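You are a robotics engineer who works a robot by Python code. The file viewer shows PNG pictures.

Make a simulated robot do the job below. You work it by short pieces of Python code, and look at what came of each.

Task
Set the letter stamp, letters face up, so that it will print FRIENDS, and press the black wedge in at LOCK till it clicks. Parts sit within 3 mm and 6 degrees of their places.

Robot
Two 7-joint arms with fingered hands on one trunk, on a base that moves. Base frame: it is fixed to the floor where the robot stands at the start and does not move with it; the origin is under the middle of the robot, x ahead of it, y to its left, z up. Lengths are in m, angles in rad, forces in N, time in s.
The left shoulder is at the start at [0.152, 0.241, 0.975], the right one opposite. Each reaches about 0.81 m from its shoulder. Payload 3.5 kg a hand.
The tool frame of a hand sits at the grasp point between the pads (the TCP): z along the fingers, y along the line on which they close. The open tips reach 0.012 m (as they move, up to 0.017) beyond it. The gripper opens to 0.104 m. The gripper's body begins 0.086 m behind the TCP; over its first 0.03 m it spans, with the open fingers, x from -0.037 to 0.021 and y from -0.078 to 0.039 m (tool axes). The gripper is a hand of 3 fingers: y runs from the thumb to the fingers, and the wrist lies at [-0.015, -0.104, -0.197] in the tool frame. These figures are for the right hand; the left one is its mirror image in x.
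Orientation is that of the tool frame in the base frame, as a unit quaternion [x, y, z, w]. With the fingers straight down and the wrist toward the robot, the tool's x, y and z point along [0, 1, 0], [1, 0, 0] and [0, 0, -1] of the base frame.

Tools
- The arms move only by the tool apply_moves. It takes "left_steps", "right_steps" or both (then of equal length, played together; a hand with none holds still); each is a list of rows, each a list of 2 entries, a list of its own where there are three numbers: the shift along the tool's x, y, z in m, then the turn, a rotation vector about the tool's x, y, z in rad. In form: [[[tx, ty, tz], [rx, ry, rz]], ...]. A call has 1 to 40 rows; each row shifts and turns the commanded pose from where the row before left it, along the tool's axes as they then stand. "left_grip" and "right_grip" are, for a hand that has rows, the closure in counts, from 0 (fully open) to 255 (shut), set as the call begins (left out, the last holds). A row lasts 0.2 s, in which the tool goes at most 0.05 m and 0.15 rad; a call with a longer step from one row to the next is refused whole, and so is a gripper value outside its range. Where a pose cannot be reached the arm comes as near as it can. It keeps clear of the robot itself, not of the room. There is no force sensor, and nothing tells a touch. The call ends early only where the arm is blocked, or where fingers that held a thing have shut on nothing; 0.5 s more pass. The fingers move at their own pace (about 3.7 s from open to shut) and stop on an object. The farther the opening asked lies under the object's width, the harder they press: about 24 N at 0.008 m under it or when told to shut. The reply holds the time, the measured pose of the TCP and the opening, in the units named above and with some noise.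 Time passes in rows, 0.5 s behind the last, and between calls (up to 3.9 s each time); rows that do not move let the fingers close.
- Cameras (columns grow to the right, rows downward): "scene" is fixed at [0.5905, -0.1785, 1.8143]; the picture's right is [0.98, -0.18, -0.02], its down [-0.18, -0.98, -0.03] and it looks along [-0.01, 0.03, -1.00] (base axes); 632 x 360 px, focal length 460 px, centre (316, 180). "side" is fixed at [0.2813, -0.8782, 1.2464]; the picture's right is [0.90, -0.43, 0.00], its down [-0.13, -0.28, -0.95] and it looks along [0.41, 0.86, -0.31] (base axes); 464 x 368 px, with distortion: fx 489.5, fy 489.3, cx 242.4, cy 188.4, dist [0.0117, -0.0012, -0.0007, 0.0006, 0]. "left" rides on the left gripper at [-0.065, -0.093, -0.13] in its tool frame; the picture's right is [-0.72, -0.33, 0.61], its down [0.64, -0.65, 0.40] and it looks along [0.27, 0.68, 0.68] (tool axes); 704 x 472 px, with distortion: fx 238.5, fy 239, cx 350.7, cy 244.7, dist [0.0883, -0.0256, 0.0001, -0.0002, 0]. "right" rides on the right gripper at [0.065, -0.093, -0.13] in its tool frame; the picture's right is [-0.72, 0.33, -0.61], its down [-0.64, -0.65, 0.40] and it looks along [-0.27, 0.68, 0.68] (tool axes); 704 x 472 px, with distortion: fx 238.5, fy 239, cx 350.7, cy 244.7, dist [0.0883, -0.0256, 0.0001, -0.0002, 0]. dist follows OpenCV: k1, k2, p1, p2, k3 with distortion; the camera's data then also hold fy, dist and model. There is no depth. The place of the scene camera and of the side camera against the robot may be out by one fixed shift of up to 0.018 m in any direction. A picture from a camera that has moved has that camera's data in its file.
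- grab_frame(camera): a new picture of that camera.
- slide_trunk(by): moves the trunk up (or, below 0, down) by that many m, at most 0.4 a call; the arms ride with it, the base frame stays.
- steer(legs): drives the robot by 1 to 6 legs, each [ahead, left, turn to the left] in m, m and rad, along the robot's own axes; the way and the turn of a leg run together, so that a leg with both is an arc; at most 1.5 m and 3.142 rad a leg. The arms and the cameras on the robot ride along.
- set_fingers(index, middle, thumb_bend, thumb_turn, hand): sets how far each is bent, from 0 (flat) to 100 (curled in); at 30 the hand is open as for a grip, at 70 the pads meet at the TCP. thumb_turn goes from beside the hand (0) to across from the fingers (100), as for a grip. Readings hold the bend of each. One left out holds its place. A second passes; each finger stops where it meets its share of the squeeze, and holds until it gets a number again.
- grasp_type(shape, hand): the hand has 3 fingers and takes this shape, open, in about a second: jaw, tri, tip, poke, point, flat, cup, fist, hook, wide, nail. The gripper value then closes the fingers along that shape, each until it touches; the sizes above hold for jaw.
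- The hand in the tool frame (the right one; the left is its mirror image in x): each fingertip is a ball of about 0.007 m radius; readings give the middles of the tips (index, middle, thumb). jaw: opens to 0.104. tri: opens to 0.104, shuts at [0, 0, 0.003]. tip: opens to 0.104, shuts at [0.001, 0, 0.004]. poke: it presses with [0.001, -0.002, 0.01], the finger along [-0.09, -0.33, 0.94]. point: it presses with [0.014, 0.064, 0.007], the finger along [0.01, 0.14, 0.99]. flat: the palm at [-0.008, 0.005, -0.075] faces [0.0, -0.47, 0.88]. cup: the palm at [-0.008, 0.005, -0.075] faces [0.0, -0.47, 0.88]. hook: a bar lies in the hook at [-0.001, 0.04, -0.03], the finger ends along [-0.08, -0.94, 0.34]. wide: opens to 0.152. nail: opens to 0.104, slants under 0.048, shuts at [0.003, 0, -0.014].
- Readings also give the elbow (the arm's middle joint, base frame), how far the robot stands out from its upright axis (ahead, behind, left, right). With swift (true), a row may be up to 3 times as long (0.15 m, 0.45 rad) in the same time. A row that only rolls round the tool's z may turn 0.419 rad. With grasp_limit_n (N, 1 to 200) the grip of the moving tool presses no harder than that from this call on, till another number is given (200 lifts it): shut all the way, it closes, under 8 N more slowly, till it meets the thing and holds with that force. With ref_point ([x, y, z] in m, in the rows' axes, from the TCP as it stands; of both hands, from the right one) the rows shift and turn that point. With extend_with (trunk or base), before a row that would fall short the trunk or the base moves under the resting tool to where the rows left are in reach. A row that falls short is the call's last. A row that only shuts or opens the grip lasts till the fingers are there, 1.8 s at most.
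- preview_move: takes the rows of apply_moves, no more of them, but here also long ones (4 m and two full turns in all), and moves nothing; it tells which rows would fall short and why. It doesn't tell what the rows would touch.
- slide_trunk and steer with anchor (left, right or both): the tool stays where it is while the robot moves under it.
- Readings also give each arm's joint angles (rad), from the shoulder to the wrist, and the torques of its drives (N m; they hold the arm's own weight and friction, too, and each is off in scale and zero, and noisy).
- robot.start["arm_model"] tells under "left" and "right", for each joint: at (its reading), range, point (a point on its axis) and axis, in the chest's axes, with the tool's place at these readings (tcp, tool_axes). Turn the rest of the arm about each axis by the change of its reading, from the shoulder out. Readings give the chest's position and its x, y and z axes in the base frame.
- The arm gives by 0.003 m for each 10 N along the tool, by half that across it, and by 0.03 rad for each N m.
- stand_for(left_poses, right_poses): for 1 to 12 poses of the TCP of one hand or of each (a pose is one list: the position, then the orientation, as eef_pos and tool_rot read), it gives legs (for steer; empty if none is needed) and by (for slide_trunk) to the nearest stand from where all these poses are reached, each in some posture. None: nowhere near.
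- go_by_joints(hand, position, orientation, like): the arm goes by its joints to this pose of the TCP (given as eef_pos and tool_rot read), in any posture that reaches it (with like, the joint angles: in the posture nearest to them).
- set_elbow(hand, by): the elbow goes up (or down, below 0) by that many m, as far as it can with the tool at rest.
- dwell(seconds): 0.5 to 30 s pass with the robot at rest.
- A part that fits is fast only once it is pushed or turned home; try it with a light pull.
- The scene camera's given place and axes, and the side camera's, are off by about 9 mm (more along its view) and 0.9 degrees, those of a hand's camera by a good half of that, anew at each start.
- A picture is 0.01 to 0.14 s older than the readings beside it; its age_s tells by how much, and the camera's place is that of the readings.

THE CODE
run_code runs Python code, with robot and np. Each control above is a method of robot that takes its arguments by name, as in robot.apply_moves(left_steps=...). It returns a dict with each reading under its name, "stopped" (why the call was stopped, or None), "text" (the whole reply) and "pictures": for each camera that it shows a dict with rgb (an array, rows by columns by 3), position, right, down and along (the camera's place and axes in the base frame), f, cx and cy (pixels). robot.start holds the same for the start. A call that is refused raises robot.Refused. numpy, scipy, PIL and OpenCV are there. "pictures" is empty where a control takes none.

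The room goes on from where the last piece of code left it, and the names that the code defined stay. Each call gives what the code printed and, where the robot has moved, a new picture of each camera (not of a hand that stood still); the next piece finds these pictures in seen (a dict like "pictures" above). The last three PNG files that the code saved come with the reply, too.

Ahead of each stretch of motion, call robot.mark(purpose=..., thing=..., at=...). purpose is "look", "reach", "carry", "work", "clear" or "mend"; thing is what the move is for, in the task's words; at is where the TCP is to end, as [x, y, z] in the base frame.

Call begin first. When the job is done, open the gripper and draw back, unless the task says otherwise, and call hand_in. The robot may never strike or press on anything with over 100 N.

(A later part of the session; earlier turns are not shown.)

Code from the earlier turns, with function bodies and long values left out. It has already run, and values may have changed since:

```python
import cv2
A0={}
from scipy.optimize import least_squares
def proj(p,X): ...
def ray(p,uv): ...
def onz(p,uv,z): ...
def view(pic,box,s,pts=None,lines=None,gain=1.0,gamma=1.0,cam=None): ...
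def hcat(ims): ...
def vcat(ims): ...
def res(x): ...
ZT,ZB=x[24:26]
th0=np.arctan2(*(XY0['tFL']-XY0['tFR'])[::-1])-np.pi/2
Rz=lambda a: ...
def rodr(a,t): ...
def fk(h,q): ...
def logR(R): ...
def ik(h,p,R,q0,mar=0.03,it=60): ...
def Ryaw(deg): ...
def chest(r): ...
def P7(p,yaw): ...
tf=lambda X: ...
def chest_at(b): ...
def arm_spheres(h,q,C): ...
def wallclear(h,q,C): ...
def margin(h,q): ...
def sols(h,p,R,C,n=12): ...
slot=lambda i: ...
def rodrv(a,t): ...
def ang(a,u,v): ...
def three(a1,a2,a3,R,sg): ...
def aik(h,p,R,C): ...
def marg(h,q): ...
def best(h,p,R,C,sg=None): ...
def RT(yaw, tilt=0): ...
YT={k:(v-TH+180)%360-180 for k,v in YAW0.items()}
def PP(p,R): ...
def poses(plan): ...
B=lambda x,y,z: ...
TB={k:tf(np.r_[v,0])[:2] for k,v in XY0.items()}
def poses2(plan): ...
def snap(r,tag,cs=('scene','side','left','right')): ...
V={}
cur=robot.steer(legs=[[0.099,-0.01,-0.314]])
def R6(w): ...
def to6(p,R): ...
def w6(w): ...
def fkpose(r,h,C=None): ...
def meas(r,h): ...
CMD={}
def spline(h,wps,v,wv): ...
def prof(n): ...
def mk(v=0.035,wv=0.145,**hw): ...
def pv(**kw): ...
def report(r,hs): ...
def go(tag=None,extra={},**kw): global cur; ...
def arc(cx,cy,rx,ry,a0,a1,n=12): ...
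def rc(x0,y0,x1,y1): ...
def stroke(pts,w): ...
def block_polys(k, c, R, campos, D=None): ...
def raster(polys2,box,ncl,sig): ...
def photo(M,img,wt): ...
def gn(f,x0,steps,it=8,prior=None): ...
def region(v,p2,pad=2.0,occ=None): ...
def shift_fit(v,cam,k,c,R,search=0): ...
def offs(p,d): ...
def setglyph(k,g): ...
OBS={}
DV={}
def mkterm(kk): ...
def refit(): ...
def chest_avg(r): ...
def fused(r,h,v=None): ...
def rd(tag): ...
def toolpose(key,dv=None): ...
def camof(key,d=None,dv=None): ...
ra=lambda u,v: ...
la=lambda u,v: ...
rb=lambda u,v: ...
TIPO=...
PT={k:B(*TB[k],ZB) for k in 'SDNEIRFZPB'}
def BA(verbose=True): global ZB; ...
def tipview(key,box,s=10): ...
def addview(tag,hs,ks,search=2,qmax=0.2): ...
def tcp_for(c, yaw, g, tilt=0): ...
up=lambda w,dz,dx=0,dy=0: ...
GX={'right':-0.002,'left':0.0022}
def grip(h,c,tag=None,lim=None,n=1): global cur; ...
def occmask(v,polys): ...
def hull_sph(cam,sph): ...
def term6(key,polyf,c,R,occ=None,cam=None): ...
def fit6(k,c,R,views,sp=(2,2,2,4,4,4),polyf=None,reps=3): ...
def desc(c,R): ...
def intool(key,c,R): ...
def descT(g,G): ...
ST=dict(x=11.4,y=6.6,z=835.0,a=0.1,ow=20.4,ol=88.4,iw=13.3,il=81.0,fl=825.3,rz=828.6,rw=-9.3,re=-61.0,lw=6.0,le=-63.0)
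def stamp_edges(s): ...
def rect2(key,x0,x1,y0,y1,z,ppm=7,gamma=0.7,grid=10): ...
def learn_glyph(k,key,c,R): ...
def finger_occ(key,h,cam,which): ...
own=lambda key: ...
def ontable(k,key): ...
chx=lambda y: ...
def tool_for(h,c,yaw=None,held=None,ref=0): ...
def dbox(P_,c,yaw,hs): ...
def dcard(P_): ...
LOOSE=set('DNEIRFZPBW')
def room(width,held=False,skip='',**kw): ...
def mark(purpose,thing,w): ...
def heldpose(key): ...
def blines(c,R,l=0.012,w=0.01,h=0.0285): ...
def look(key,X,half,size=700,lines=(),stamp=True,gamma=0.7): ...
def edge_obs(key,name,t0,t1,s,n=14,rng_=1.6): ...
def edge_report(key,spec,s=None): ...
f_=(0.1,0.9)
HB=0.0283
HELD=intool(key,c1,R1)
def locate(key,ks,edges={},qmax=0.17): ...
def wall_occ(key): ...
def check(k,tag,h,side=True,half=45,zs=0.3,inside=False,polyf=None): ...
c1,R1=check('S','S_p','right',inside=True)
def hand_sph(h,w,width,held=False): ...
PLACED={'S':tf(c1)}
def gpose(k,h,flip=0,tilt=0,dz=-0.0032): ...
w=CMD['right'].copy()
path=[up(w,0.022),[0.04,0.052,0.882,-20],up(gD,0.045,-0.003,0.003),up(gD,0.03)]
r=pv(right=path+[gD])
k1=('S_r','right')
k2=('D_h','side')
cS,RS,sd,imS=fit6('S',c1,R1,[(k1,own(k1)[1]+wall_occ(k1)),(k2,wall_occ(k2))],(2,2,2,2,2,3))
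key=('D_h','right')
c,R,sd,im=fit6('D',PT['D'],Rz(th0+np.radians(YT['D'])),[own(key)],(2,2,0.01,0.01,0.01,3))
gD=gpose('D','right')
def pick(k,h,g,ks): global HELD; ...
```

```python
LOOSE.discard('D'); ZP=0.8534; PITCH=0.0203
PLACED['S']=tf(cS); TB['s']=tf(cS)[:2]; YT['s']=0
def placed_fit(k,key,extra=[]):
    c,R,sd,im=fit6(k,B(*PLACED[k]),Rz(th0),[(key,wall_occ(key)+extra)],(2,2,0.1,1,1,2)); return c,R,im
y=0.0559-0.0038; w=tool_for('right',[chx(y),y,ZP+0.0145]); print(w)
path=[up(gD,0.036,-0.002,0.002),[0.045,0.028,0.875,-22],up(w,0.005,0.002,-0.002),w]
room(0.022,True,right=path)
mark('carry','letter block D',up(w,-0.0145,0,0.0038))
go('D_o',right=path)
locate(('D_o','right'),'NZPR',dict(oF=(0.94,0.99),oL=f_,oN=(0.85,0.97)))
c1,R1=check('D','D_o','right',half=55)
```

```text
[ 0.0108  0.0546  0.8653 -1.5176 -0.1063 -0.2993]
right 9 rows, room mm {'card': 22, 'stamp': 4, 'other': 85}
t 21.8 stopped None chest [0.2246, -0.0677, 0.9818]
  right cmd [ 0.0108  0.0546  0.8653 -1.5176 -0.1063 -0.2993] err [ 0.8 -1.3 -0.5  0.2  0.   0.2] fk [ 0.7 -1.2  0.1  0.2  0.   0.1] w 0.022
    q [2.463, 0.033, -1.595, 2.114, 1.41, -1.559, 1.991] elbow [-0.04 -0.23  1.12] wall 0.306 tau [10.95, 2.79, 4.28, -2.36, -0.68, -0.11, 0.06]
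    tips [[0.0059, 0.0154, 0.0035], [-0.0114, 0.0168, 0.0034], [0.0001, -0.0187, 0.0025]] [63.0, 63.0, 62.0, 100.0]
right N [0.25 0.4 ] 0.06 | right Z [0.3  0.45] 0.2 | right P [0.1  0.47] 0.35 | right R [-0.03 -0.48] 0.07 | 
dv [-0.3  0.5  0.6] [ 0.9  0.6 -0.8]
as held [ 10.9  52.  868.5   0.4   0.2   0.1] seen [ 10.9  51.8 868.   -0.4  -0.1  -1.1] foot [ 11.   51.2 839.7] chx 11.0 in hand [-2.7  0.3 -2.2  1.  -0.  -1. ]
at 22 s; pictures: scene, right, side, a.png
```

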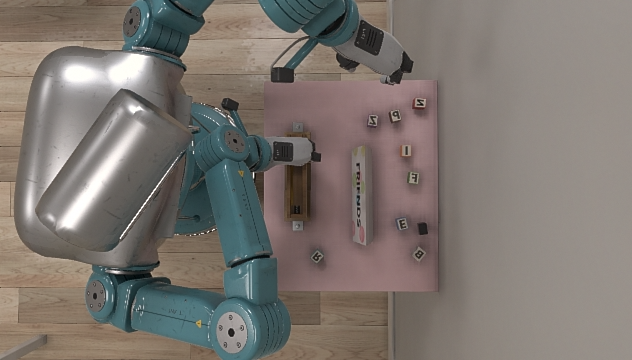

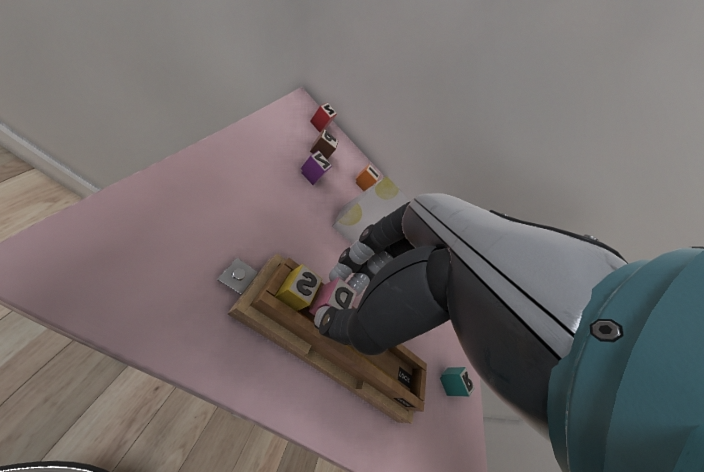

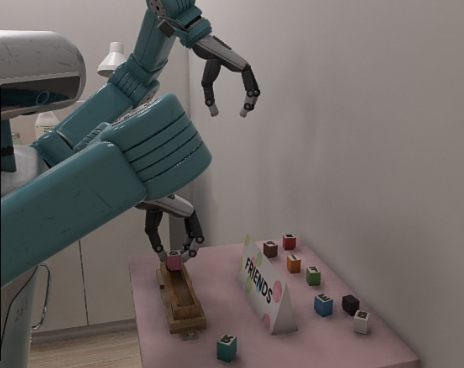

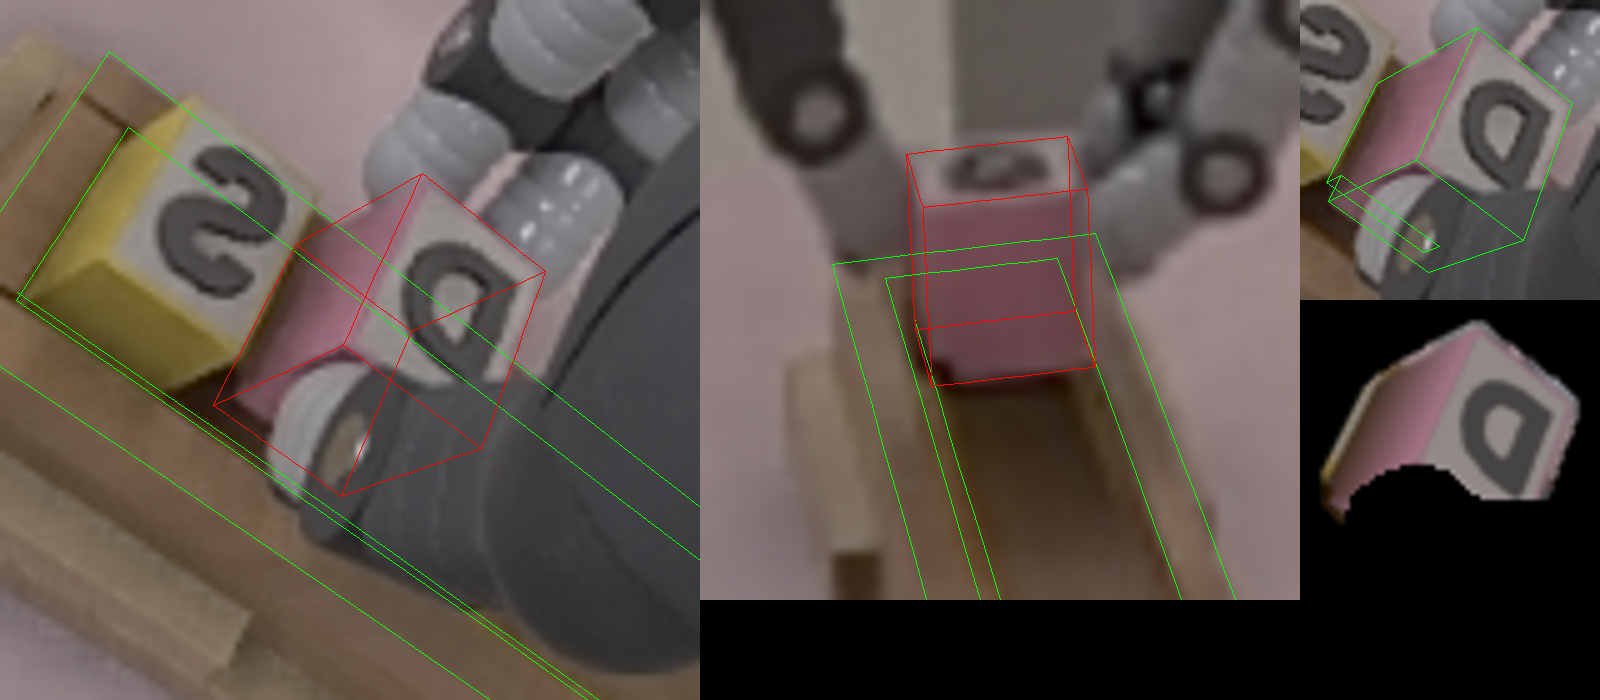

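```python
c,R,im=placed_fit('S',('D_o','right')); print('S',desc(c,R))
w=CMD['right'].copy()
go('D_p',v=0.006,right=[up(w,-0.0115,0,0.0004),up(w,-0.014,0,0.002),up(w,-0.0145,0,0.0043)])
locate(('D_p','right'),'NZR',dict(oF=(0.94,0.99),oL=f_,oN=(0.85,0.97)))
def blk_occ(key,k):
    cam=camof(key); c=B(*PLACED[k]); X=[c+Rz(th0)@[a,b,z] for a in(-.012,.012) for b in(-.01,.01) for z in(0,-0.028)]
    return [cv2.convexHull(proj(cam,X).astype(np.float32))[:,0]]
def check(k,tag,h,side=True,half=50,zs=0.3,inside=False,polyf=None,front=''):
    key=(tag,h); c,R=heldpose(key); c1,R1,sd,im=fit6(k,c,R,[(key,own(key)[1]+(wall_occ(key) if inside else [])+sum([blk_occ(key,a) for a in front],[]))],(2,2,zs,1.5,1.5,3),polyf)
    print('as held',desc(c,R),'seen',desc(c1,R1),'foot',(tf(c1-HB*R1[:,2])*1e3).round(1),'chx %.1f'%(chx(tf(c1)[1])*1e3),'in hand',descT(*intool(key,c1,R1)))
    ims=[look(key,c1-[0,0,0.02],half,700,blines(c1,R1))]
    if side: ims.append(look((tag,'side'),c1-[0,0,0.02],25,600,blines(c1,R1)))
    hcat(ims+[im]).save('a.png'); return c1,R1
c1,R1=check('D','D_p','right',inside=True,front='S')
c,R,im=placed_fit('S',('D_p','right')); print('S',desc(c,R))
```

```text
S [ 10.7  76.  853.3   1.1   0.1   1.6]
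t 23.1 stopped None chest [0.2246, -0.0676, 0.9819]
  right cmd [ 0.0108  0.0589  0.8508 -1.5176 -0.1063 -0.2993] err [ 0.4 -0.4  0.2  0.   0.   0.2] fk [ 1.2 -1.5  0.7 -0.1  0.1  0.2] w 0.0211
    q [2.44, 0.009, -1.623, 2.112, 1.379, -1.552, 2.021] elbow [-0.03 -0.22  1.11] wall 0.302 tau [11.19, 2.54, 4.03, -2.16, -0.71, -0.11, 0.06]
    tips [[0.0059, 0.0154, 0.0035], [-0.0105, 0.0168, 0.0043], [-0.0003, -0.0183, 0.0016]] [63.0, 62.0, 62.0, 100.0]
right N [1.11 0.71] 0.08 | right Z [1.07 0.53] 0.16 | right R [-0.09 -0.27] 0.35 | 
dv [-0.5  0.9 -0. ] [0.1 0.2 2.3]
as held [ 11.3  56.5 853.8   0.3   0.2   0.1] seen [ 11.3  56.3 853.6  -0.1   0.8   0.5] foot [ 10.9  56.6 825.3] chx 11.0 in hand [-2.7  0.3 -2.4  1.3  0.8  0.6]
S [ 10.7  76.4 853.2   0.8  -0.8   1.1]
at 23 s; pictures: scene, right, side, a.png
```

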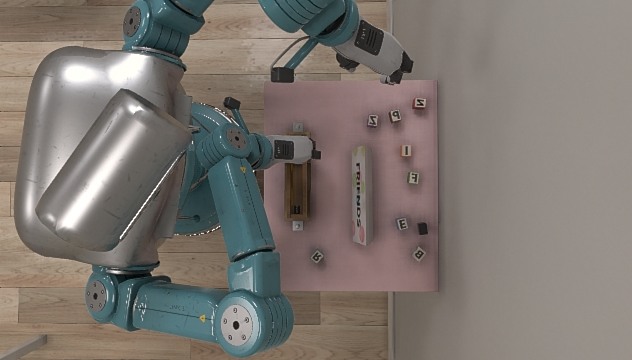

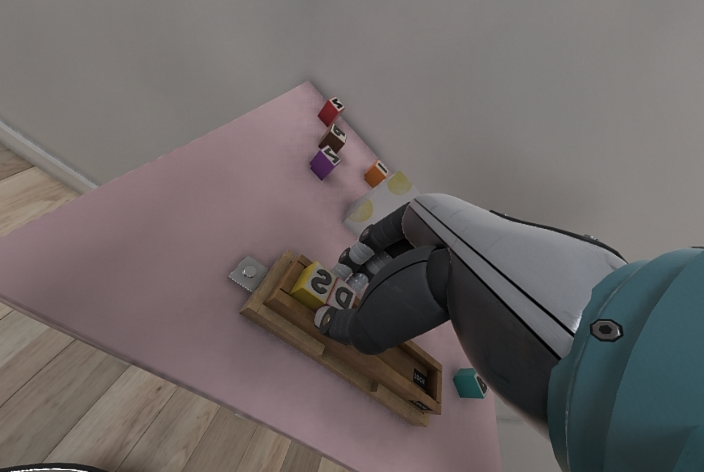

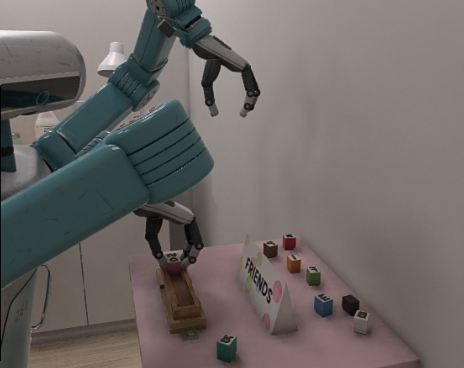

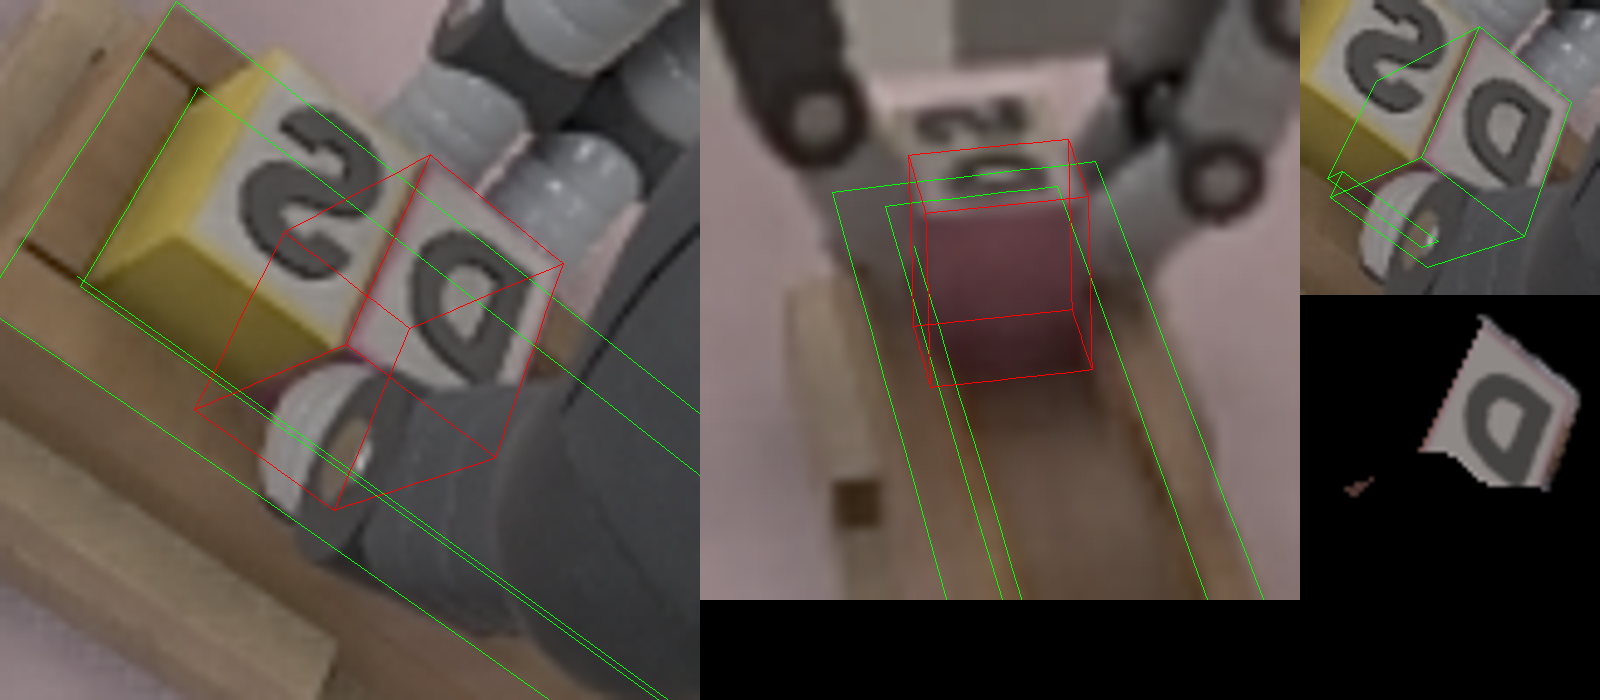

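```python
PLACED['D']=tf(c1); w=CMD['right'].copy()
mark('clear','letter block D',up(w,0.025)); grip('right',150,'D_r')
def tl_(x,z,col,y0=-0.9,y1=0.9): ys=np.linspace(y0,y1,10); return [(B(x,a,z),B(x,b,z),col) for a,b in zip(ys,ys[1:])]
k=('D_r','side'); sp=hand_sph('left',CMD['left'],0.0403)
hcat([view(V[k],(150,10,280,130),7,[np.r_[B(*s[:3]),s[3]] for s in sp],gamma=0.7,cam=camof(k)),view(V[('a1','scene')],(325,10,425,95),7,[np.r_[B(*s[:3]),s[3]] for s in sp],gamma=0.7,cam=camof(('a1','scene')))]).save('a.png')
cs=camof(('start','scene'))
for rows in[(305,355),(30,70)]:
    pr=A0['scene']['f32'][rows[0]:rows[1],384:400].mean((0,2)); print(pr.round(0))
    for u in(388,393,395): print(u,[tf(onz(cs,(u,np.mean(rows)),z))[0].round(4) for z in(0,0.06,0.1,0.14)])
print(A0['scene']['f32'][120:200,432:446].mean((0,2)).round(0), tf(onz(cs,(438,160),0.799)))
vcat([hcat([view(V[('S_h','right')],(190,410,270,472),9,gamma=0.7),view(V[('a1','right')],(220,380,300,442),9,gamma=0.7)]),hcat([view(V[('a1','left')],(370,380,450,442),9,gamma=0.7),view(V[('start','right')],(0,60,80,122),9,gamma=0.7)])]).save('b.png')
for k in[('S_h','right'),('a1','right'),('a1','left'),('start','right')]: print(tf(camof(k)['position']))
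```

```text
t 24.5 stopped None chest [0.2246, -0.0676, 0.9819]
  right cmd [ 0.0108  0.0589  0.8508 -1.5176 -0.1063 -0.2993] err [ 0.3 -0.4  0.3  0.   0.   0.2] fk [ 1.2 -1.5  0.7 -0.1  0.1  0.2] w 0.0415
    q [2.44, 0.009, -1.623, 2.112, 1.379, -1.552, 2.021] elbow [-0.03 -0.22  1.11] wall 0.302 tau [11.42, 3.12, 4.17, -1.99, -0.66, -0.12, 0.02]
    tips [[0.0065, 0.0279, 0.0038], [-0.0109, 0.029, 0.0035], [-0.0002, -0.0286, 0.0034]] [54.0, 53.0, 55.0, 100.0]
[ 87.  87.  84.  81. 108. 110. 111. 108. 101.  87.  78.  91.  98.  97.  97.  97.]
388 [np.float64(0.3099), np.float64(0.3022), np.float64(0.2971), np.float64(0.2919)]
393 [np.float64(0.3293), np.float64(0.3209), np.float64(0.3153), np.float64(0.3098)]
395 [np.float64(0.337), np.float64(0.3284), np.float64(0.3227), np.float64(0.3169)]
[ 92. 102. 103. 119. 119. 120. 125. 132. 109.  99. 112. 111. 111. 112. 112. 113.]
388 [np.float64(0.3118), np.float64(0.304), np.float64(0.2988), np.float64(0.2936)]
393 [np.float64(0.3313), np.float64(0.3229), np.float64(0.3173), np.float64(0.3117)]
395 [np.float64(0.3392), np.float64(0.3305), np.float64(0.3247), np.float64(0.3189)]
[123. 118. 113. 114. 116. 104.  78.  87.  96. 105. 108. 112. 117. 120.] [0.3161 0.0424 0.799 ]
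[ 0.0774 -0.2077  0.9952]
[-0.0015 -0.2283  1.0873]
[0.0387 0.1198 1.2334]
[-0.1286 -0.116   1.2468]
at 25 s; pictures: scene, right, side, a.png, b.png
```

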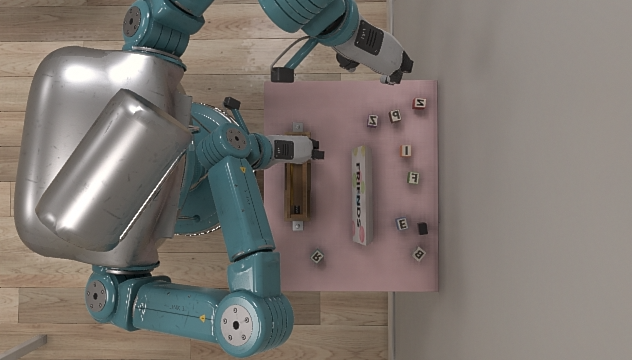

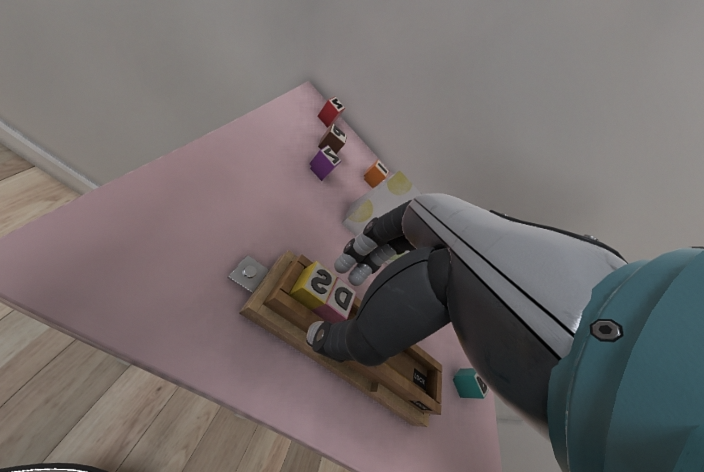

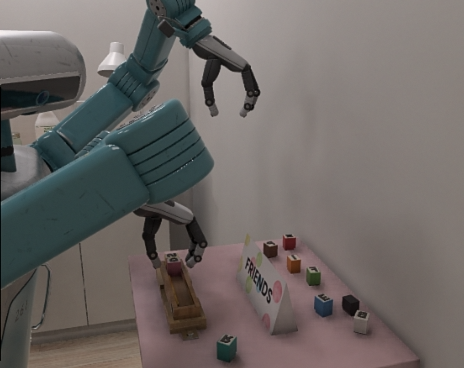

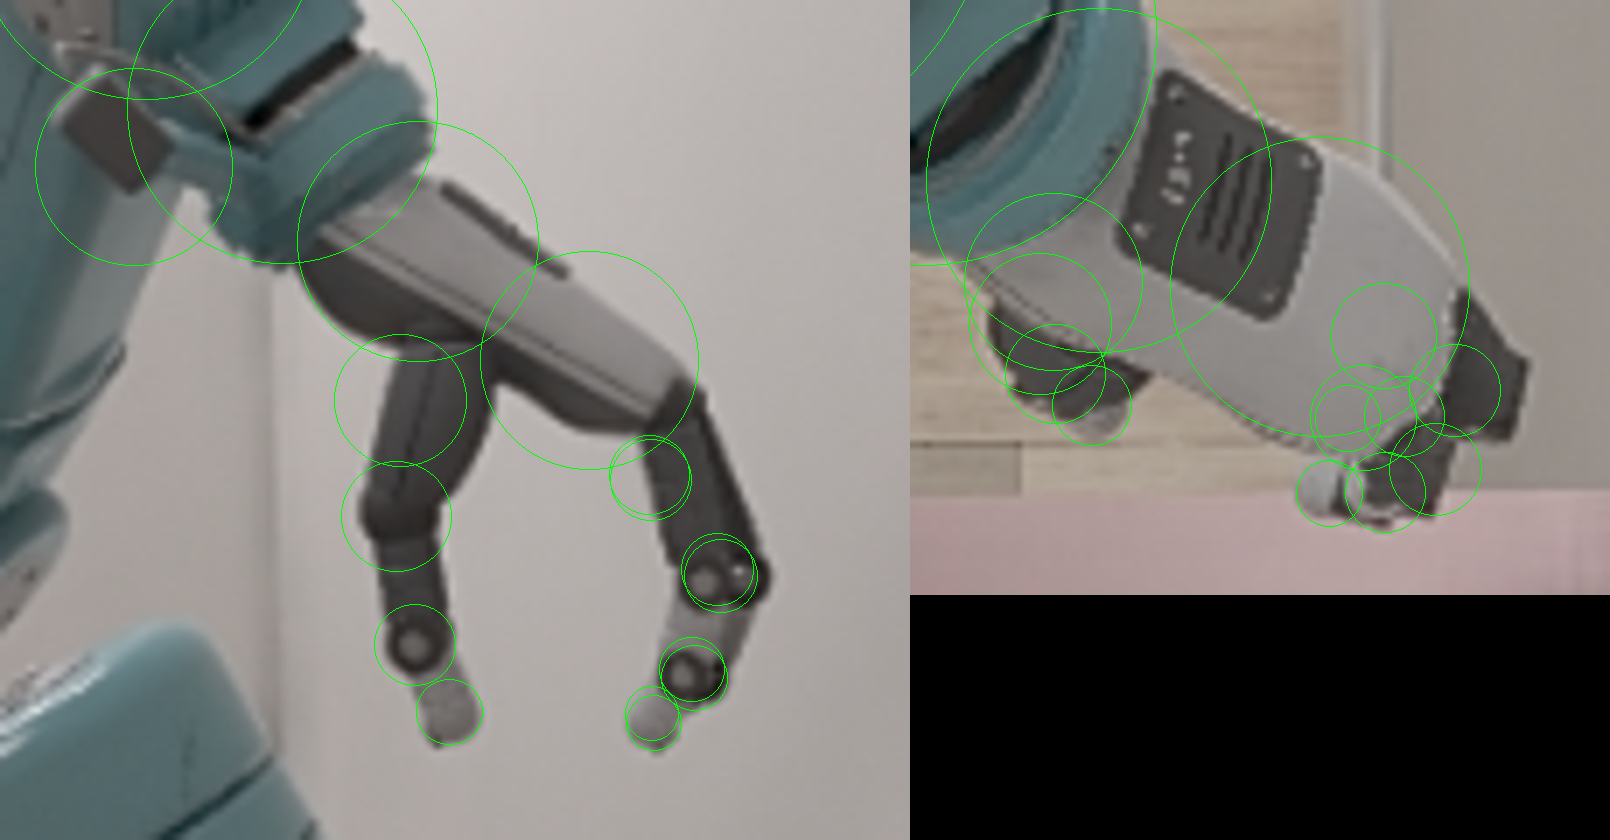

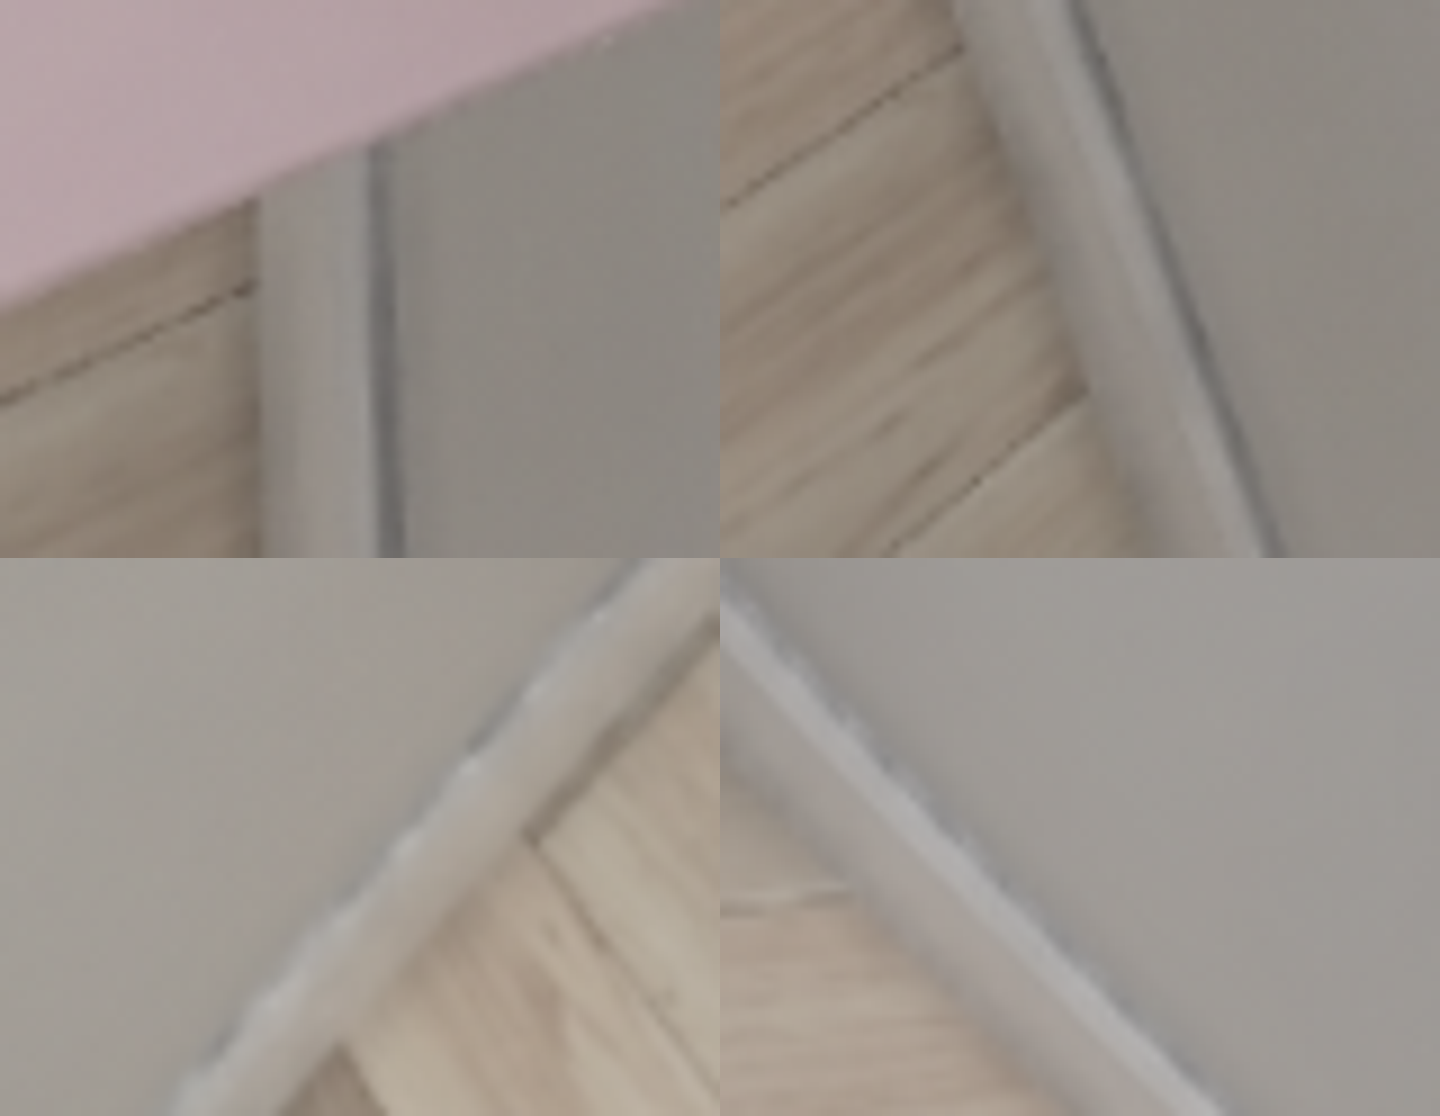

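```python
def line2(obs):
    A=[];b=[]
    for k,uv in obs:
        cam=camof(k); d=ray(cam,uv)@Rz(th0); c=tf(cam['position']); n=np.array([d[2],-d[0]]); n/=np.linalg.norm(n); A.append(n); b.append(n@c[[0,2]])
    x=np.linalg.lstsq(np.array(A),np.array(b),rcond=None)[0]; return x,(np.array(A)@x-b)*1e3
q1=lambda u,v:(('S_h','right'),(190+u/9,410+v/9)); q2=lambda u,v:(('a1','right'),(220+(u-720)/9,380+v/9)); q3=lambda u,v:(('a1','left'),(370+u/9,380+(v-558)/9)); q4=lambda u,v:(('start','right'),((u-720)/9,60+(v-558)/9))
sc=lambda u:(('start','scene'),(u,330))
for nm,o in dict(floor=[q1(258,290),q2(1088,385),q3(525,830),q4(855,887),sc(388)],topfront=[q1(371,300),q2(1185,330),sc(393)],wall=[q1(395,300),q2(1203,330),q3(468,755),q4(900,775),sc(395.2)]).items():
    print(nm,line2(o))
    for z in((0,) if nm=='floor' else(0.10,0.11,0.12,0.13)): print('  ',z,[round(tf(onz(camof(k),uv,z))[0],4) for k,uv in o])
```

```text
floor (array([ 0.3102, -0.0171]), array([ 1.1674,  1.5914, -4.9011,  0.247 ,  1.9073]))
   0 [np.float64(0.3074), np.float64(0.307), np.float64(0.3015), np.float64(0.3045), np.float64(0.3099)]
topfront (array([0.3156, 0.0972]), array([-0.2848,  0.2005,  0.0852]))
   0.1 [np.float64(0.3146), np.float64(0.315), np.float64(0.3153)]
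   0.11 [np.float64(0.312), np.float64(0.3118), np.float64(0.3139)]
   0.12 [np.float64(0.3093), np.float64(0.3086), np.float64(0.3126)]
   0.13 [np.float64(0.3067), np.float64(0.3053), np.float64(0.3112)]
wall (array([0.3275, 0.0664]), array([ 2.839 ,  4.069 , -5.1438, -2.5116,  0.7433]))
   0.1 [np.float64(0.3213), np.float64(0.3208), np.float64(0.314), np.float64(0.3119), np.float64(0.3234)]
   0.11 [np.float64(0.3185), np.float64(0.3175), np.float64(0.3116), np.float64(0.308), np.float64(0.3219)]
   0.12 [np.float64(0.3158), np.float64(0.3143), np.float64(0.3092), np.float64(0.3042), np.float64(0.3205)]
   0.13 [np.float64(0.3131), np.float64(0.311), np.float64(0.3067), np.float64(0.3003), np.float64(0.3191)]
at 25 s; pictures: none, as the robot has not moved
```

```python
WALL=0.319
def hand_sph(h,w,width,held=False):
    s=1 if h=='right' else -1; o=width/2+0.007; L_=[]
    for x,e in((0.006,-0.002),(-0.012,0.004)):
        L_+=[(x,o,0.004,0.0075),(x,o+0.011,-0.008,0.009),(x,0.028+0.62*o+e,-0.035,0.010),(x,0.025+0.3*o+e,-0.06,0.011)]
    L_+=[(0,-o-0.001,0.002,0.009),(0,-o-0.01,-0.016,0.011),(0,-0.028-0.5*o,-0.05,0.015),(0,-0.04,-0.08,0.018),(-0.008,0.01,-0.09,0.03),(-0.008,-0.035,-0.12,0.033),(-0.015,-0.07,-0.153,0.045),(-0.015,-0.104,-0.197,0.052),(0.067,-0.1,-0.138,0.025)]
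    if held: L_+=[(-0.002+a,b,0.025,0.001) for a in(-0.01,0.01) for b in(-0.012,0.012)]
    a=np.array(L_); a[:,0]*=s; return np.c_[w[:3]+a[:,:3]@(Rz(th0).T@R6(w)).T,a[:,3]]
C=chest_avg(cur)
def bb(h,w):
    w=w6(w); q,m=best(h,B(*w[:3]),R6(w),C,-1); print(w,None if q is None else (q.round(2),tf(arm_spheres(h,q,C)[0,:3]).round(2)),round(m,2))
bb('left',[0.2726,0.1624,0.824,-95.7,12])
for y in(-120,-160,-200,-230,-250,-270): bb('left',[0.011,0.0,0.86,y,12])
for y in(0,40,60,90): bb('left',[0.011,0.0,0.86,y,12])
gN=gpose('N','left',-270,12); print(gN)
pN=[[0.19,0.175,0.96,-65,8],up(gN,0.055,-0.012),up(gN,0.03,-0.003)]
room(0.04,left=pN+[gN],skip='N')
for e in(-270,90):
    m=-95.7+(e+95.7)*np.array([0.15,0.45,0.8])
    pv(wv=0.3,v=0.06,left=pN+[gN,up(gN,0.05,-0.005),[0.2,0.16,0.91,m[0],12],[0.09,0.13,0.92,m[1],12],[0.03,0.05,0.905,m[2],12],[0.011,0,0.87,e,12],[0.011,0,0.85,e,12]],right=[up(w,0.025),[0.075,-0.2,0.905,32],[0.075,-0.26,0.905,32]])
```

```text
[  0.2726   0.1624   0.824  -95.7     12.       0.    ] (array([ 2.  ,  0.76, -1.5 ,  1.31,  2.04, -1.18, -1.12]), array([0.02, 0.42, 0.99])) 0.82
[   0.011    0.       0.86  -120.      12.       0.   ] (array([ 1.56,  0.38, -0.83,  2.13,  1.6 , -1.58, -0.41]), array([0.05, 0.32, 0.88])) 0.38
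[   0.011    0.       0.86  -160.      12.       0.   ] (array([ 2.03,  0.44, -1.39,  1.81,  2.25, -1.38, -1.34]), array([0.06, 0.33, 1.  ])) 0.61
[   0.011    0.       0.86  -200.      12.       0.   ] (array([ 2.26,  0.2 , -1.7 ,  1.53,  2.54, -1.66, -2.11]), array([0.05, 0.26, 1.06])) 0.33
[   0.011    0.       0.86  -230.      12.       0.   ] (array([ 2.46, -0.02, -1.96,  1.42,  2.63, -1.8 , -2.71]), array([0.03, 0.2 , 1.11])) 0.21
[   0.011    0.       0.86  -250.      12.       0.   ] (array([ 2.43, -0.08, -1.87,  1.42,  2.45, -1.93, -2.92]), array([0.02, 0.18, 1.1 ])) 0.08
[   0.011    0.       0.86  -270.      12.       0.   ] (array([ 2.72, -0.24, -2.14,  1.47,  2.56, -1.77,  2.85]), array([-0.03,  0.14,  1.16])) 0.15
[ 0.011  0.     0.86   0.    12.     0.   ] (array([ 2.62,  0.03, -1.74,  2.11,  1.63, -1.63,  2.05]), array([-0.  ,  0.22,  1.16])) 0.35
[ 0.011  0.     0.86  40.    12.     0.   ] (array([ 2.68, -0.14, -1.87,  1.79,  2.02, -1.74,  2.44]), array([-0.02,  0.17,  1.16])) 0.26
[ 0.011  0.     0.86  60.    12.     0.   ] (array([ 2.68, -0.19, -1.95,  1.64,  2.21, -1.78,  2.62]), array([-0.02,  0.16,  1.16])) 0.21
[ 0.011  0.     0.86  90.    12.     0.   ] (array([ 2.72, -0.24, -2.14,  1.47,  2.56, -1.77,  2.85]), array([-0.03,  0.14,  1.16])) 0.15
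[  0.2711   0.1629   0.8237 -95.7279  12.       0.    ]
left 16 rows, room mm {'wall': 11, 'P': 17, 'other': 136}
23 rows: left hand would fall short: row 21, 22, 23 (row 21: joint 6, 7 at its end (1 is at the shoulder); short by 0.005 m and 0.052 rad; another posture of the arm reaches the last pose; with extend_with the robot looks for a place from which the rows are in reach)
left fingertips at the last pose, as now bent (base frame): [[0.52, -0.127, 0.845], [0.504, -0.123, 0.849], [0.505, -0.178, 0.847]]
right fingertips at the last pose, as now bent (base frame): [[0.55, -0.403, 0.901], [0.556, -0.419, 0.901], [0.499, -0.429, 0.902]]
23 rows: every row is in reach
left fingertips at the last pose, as now bent (base frame): [[0.52, -0.127, 0.845], [0.504, -0.123, 0.848], [0.505, -0.178, 0.847]]
right fingertips at the last pose, as now bent (base frame): [[0.55, -0.403, 0.901], [0.556, -0.419, 0.901], [0.499, -0.429, 0.902]]
at 25 s; pictures: scene, side
```

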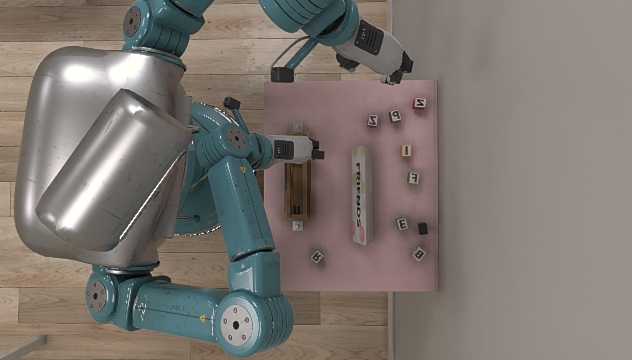

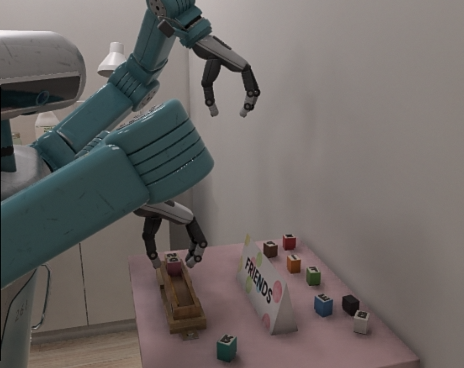

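```python
wait_r=w6([0.06,-0.235,0.89,35])
a=hand_sph('right',wait_r,0.042); b=hand_sph('left',w6([0.011,0,0.85,90,12]),0.03); print((np.linalg.norm(a[:,None,:3]-b[None,:,:3],axis=2)-a[:,None,3]-b[None,:,3]).min())
pR=[up(w,0.022),[0.025,-0.03,0.888,8],wait_r]
room(0.042,left=pN,right=pR,skip='N'); r=pv(left=pN,right=pR); assert 'every row is in reach' in r['text']
mark('reach','letter block N',gN)
go('N_h',dict(left_grip=165),left=pN,right=pR)
addview('N_h',['left'],'NPZIFEB'); addview('N_h',['right'],'RFEIB')
```

```text
0.06954899035117482
left 15 rows, room mm {'wall': 14, 'P': 27, 'other': 129}
right 15 rows, room mm {'stamp': 8, 'other': 129}
15 rows: every row is in reach
left fingertips at the last pose, as now bent (base frame): [[0.781, -0.062, 0.849], [0.797, -0.067, 0.852], [0.801, -0.012, 0.851]]
right fingertips at the last pose, as now bent (base frame): [[0.539, -0.374, 0.886], [0.546, -0.39, 0.886], [0.49, -0.404, 0.887]]
t 28.0 stopped None chest [0.2245, -0.0676, 0.982]
  left cmd [  0.2681   0.1629   0.8537 -95.7279  12.       0.    ] err [-0.3 -0.4 -0.7 -0.1  0.1 -0.1] fk [-0.1 -0.8 -0.6 -0.1 -0.  -0. ] w 0.0374
    q [1.871, 0.728, -1.173, 1.316, 1.855, -1.367, -1.033] elbow [0.03 0.42 0.97] wall 0.018 tau [15.06, 0.76, 4.14, 1.37, 0.36, 0.55, 0.01]
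    tips [[-0.0063, 0.025, 0.0044], [0.0107, 0.0267, 0.0039], [-0.0002, -0.0261, 0.0025]] [56.0, 56.0, 55.0, 100.0]
  right cmd [ 0.06  -0.235  0.89  35.     0.     0.   ] err [-1.1 -0.8 -0.9  0.1  0.3  0. ] fk [-0.4 -0.8 -0.2  0.1  0.2 -0. ] w 0.0413
    q [2.25, 1.218, -1.494, 2.182, 1.702, -1.175, 0.274] elbow [-0.21 -0.5   1.02] wall 0.267 tau [9.76, -1.79, 4.24, -1.04, -0.18, 0.45, 0.08]
    tips [[0.0065, 0.0279, 0.0038], [-0.0109, 0.029, 0.0035], [-0.0002, -0.0286, 0.0034]] [54.0, 53.0, 55.0, 100.0]
left N [-1.31 -0.61] 0.17 | left P [-0.94 -0.38] 0.05 | left Z [-1.03  0.16] 0.09 | left I [-0.3  -0.04] 0.12 | left F [-0.33 -0.28] 0.29 | left E [-0.08  0.13] 0.11 | left B [-0.19 -0.06] 0.22 | 
right R [0.47 0.22] 0.11 | right F [0.19 0.36] 0.25 | right E [0.49 0.42] 0.35 | right I [2.92 0.87] 0.24 | right B [ 2.38 -0.97] 0.23 |
at 28 s; pictures: scene, right, left, side
```

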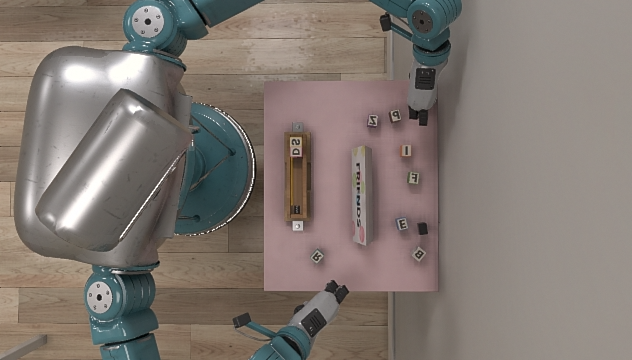

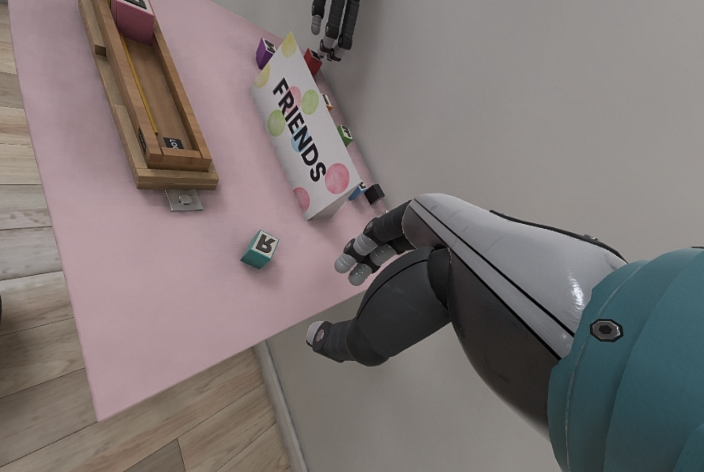

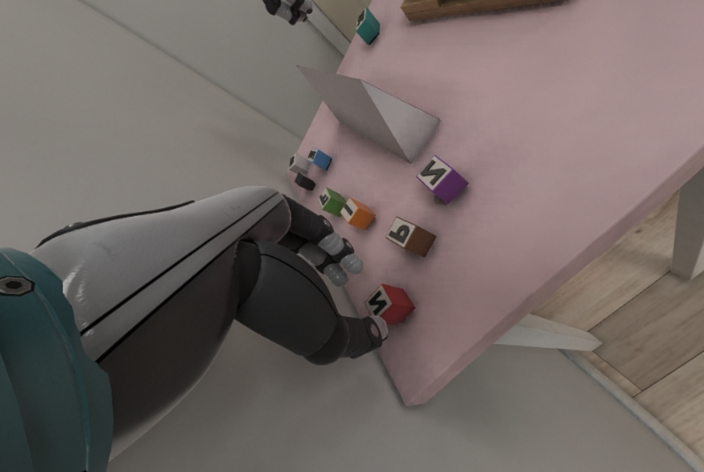

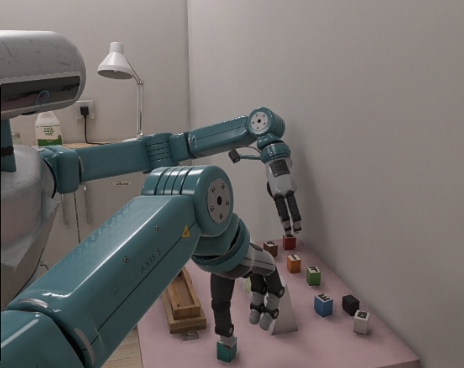

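```python
for kk in[('N_h','left','N'),('D_d','right','D')]: OBS.pop(kk,None)
addview('N_h',['left'],'R')
TIPO+=[(('a1','left'),0,(355.4,265.7)),(('a1','left'),1,(340.3,277.9))]
BA(True)
key=('N_h','left'); c,R,sd,im=fit6('N',PT['N'],Rz(th0+np.radians(YT['N'])),[own(key)],(2,2,0.01,0.01,0.01,3)); print(desc(c,R),descT(*intool(key,c,R)))
hcat([look(key,c,60,900,blines(c,R),False),im]).save('a.png')
```

```text
left R [0.3  0.31] 0.17 | 
('D_h', 'right') 3 rms 0.04 [] [-0.1  0.2 -0.2 -0.1  0.3  0.3]
('D_o', 'right') 2 rms 0.04 [] [-0.2  0.   0.2  0.2 -0.4 -0.4]
('D_p', 'right') 2 rms 0.06 [] [-0.   0.6 -0.1  0.   0.2  1. ]
('N_h', 'left') 5 rms 0.08 [] [-0.1  0.   0.1 -0.5  0.3  0.9]
('N_h', 'right') 1 rms 0.02 [] [-0.1  0.2 -0.   0.1  0.   0.1]
('S_d', 'right') 4 rms 0.04 [] [ 0.3 -0.1  0.   0.1  0.  -0.1]
('S_h', 'right') 6 rms 0.03 [] [-0.1  0.1 -0.3 -0.6  0.7  0. ]
('S_o', 'right') 3 rms 0.05 [] [ 0.1 -0.4  0.1 -0.1  0.1 -0.5]
('S_p', 'right') 2 rms 0.02 [] [ 0.1  0.2  0.1  0.1 -0.2  0.2]
('a1', 'left') 13 rms 0.24 [] [-0.1 -0.4 -0.2  0.   0.2 -1.4]
('a1', 'right') 19 rms 0.14 [] [ 0.3 -0.4  0.2 -0.3 -0.1 -0.2]
('stand', 'left') 9 rms 0.05 [] [-0.  -0.1  0.2 -0.5 -0.1 -0. ]
('stand', 'right') 8 rms 0.04 [] [-0.2 -0.2  0.3 -0.  -0.3 -0.4]
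('start', 'left') 14 rms 0.24 [] [-0.   0.  -0.5  0.5  0.7  0.1]
('start', 'right') 20 rms 0.29 [] [ 0.3  0.1 -0.   0.  -0.5 -0. ]
('start', 'scene') 20 rms 0.21 [] 
('start', 'side') 16 rms 0.19 [] 
tip ('start', 'right') 0 [-0.3  0.4]
tip ('start', 'right') 1 [-0.  -0.6]
tip ('start', 'left') 0 [-0.8  0.8]
tip ('start', 'left') 1 [-0.6  0.5]
tip ('a1', 'right') 0 [-1.1  0.1]
tip ('a1', 'right') 1 [0.3 0.8]
tip ('a1', 'left') 0 [-0.3  0.2]
tip ('a1', 'left') 1 [-1.  -0.3]
cost 48.6 434
scene [-17.    4.6   8.8 -10.5  -8.9   3.1] [6.2 4.8 1.4 4.8 6.3 1.4]
side [-7.5  6.9 13.  10.9  7.  -2.3] [1.3 1.1 1.2 1.1 1.4 1.5]
left [-3.7 -2.4 -0.1 -1.6  6.4 -0.8] [0.5 0.4 0.6 1.2 1.1 1. ]
right [ 4.9 -4.2 -4.9 -2.5  8.9 -4.9] [0.4 0.4 0.5 0.9 0.8 0.9]
B [ 268.8 -158.5  828.1] [0.4 0.3 0.5]
D [ 81.4  -2.  828. ] [0.3 0.3 0.5]
E [234.5 -95.  828.1] [0.3 0.3 0.5]
F [259.1   2.5 828.1] [0.3 0.3 0.5]
I [243.1  60.3 828.1] [0.3 0.3 0.5]
N [272.4 161.8 828.1] [0.3 0.3 0.5]
P [220.8 135.  828.1] [0.3 0.3 0.5]
R [  53.9 -165.3  828.1] [0.3 0.3 0.5]
S [ 187.  -185.8  828.1] [0.3 0.3 0.5]
Z [172.3 124.7 828.1] [0.3 0.3 0.5]
cardNR [ 130.9 -134.2  801. ] [0.5 0.4 0.8]
cardTR [ 152.6 -133.8  886.9] [0.4 0.4 0.7]
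cradleRF [ 39.5 -89.2 818.3] [0.5 0.6 1. ]
cradleRN [-16.7 -89.2 817. ] [0.4 0.6 1.1]
lockLF [ 17.  -56.6 826.4] [0.4 0.5 0.8]
lockLN [  5.5 -56.9 826.5] [0.4 0.5 0.8]
oLF [ 31.2  94.4 836.3] [0.4 0.5 0.7]
oLN [ -9.   94.4 835.2] [0.4 0.5 1. ]
oRF [ 31.7 -82.  835.8] [0.4 0.6 1. ]
oRN [ -9.4 -82.4 836.5] [0.4 0.6 0.9]
ribLF [  1.7  85.9 829.4] [0.4 0.6 0.8]
ribLN [ -1.9  86.1 829.4] [0.4 0.6 0.8]
[272.6 161.5 828.1 173.9   0.   -0. ] [ -0.3   0.4  25.7 -90.3 -12.   -0.1]
at 28 s; pictures: a.png
```

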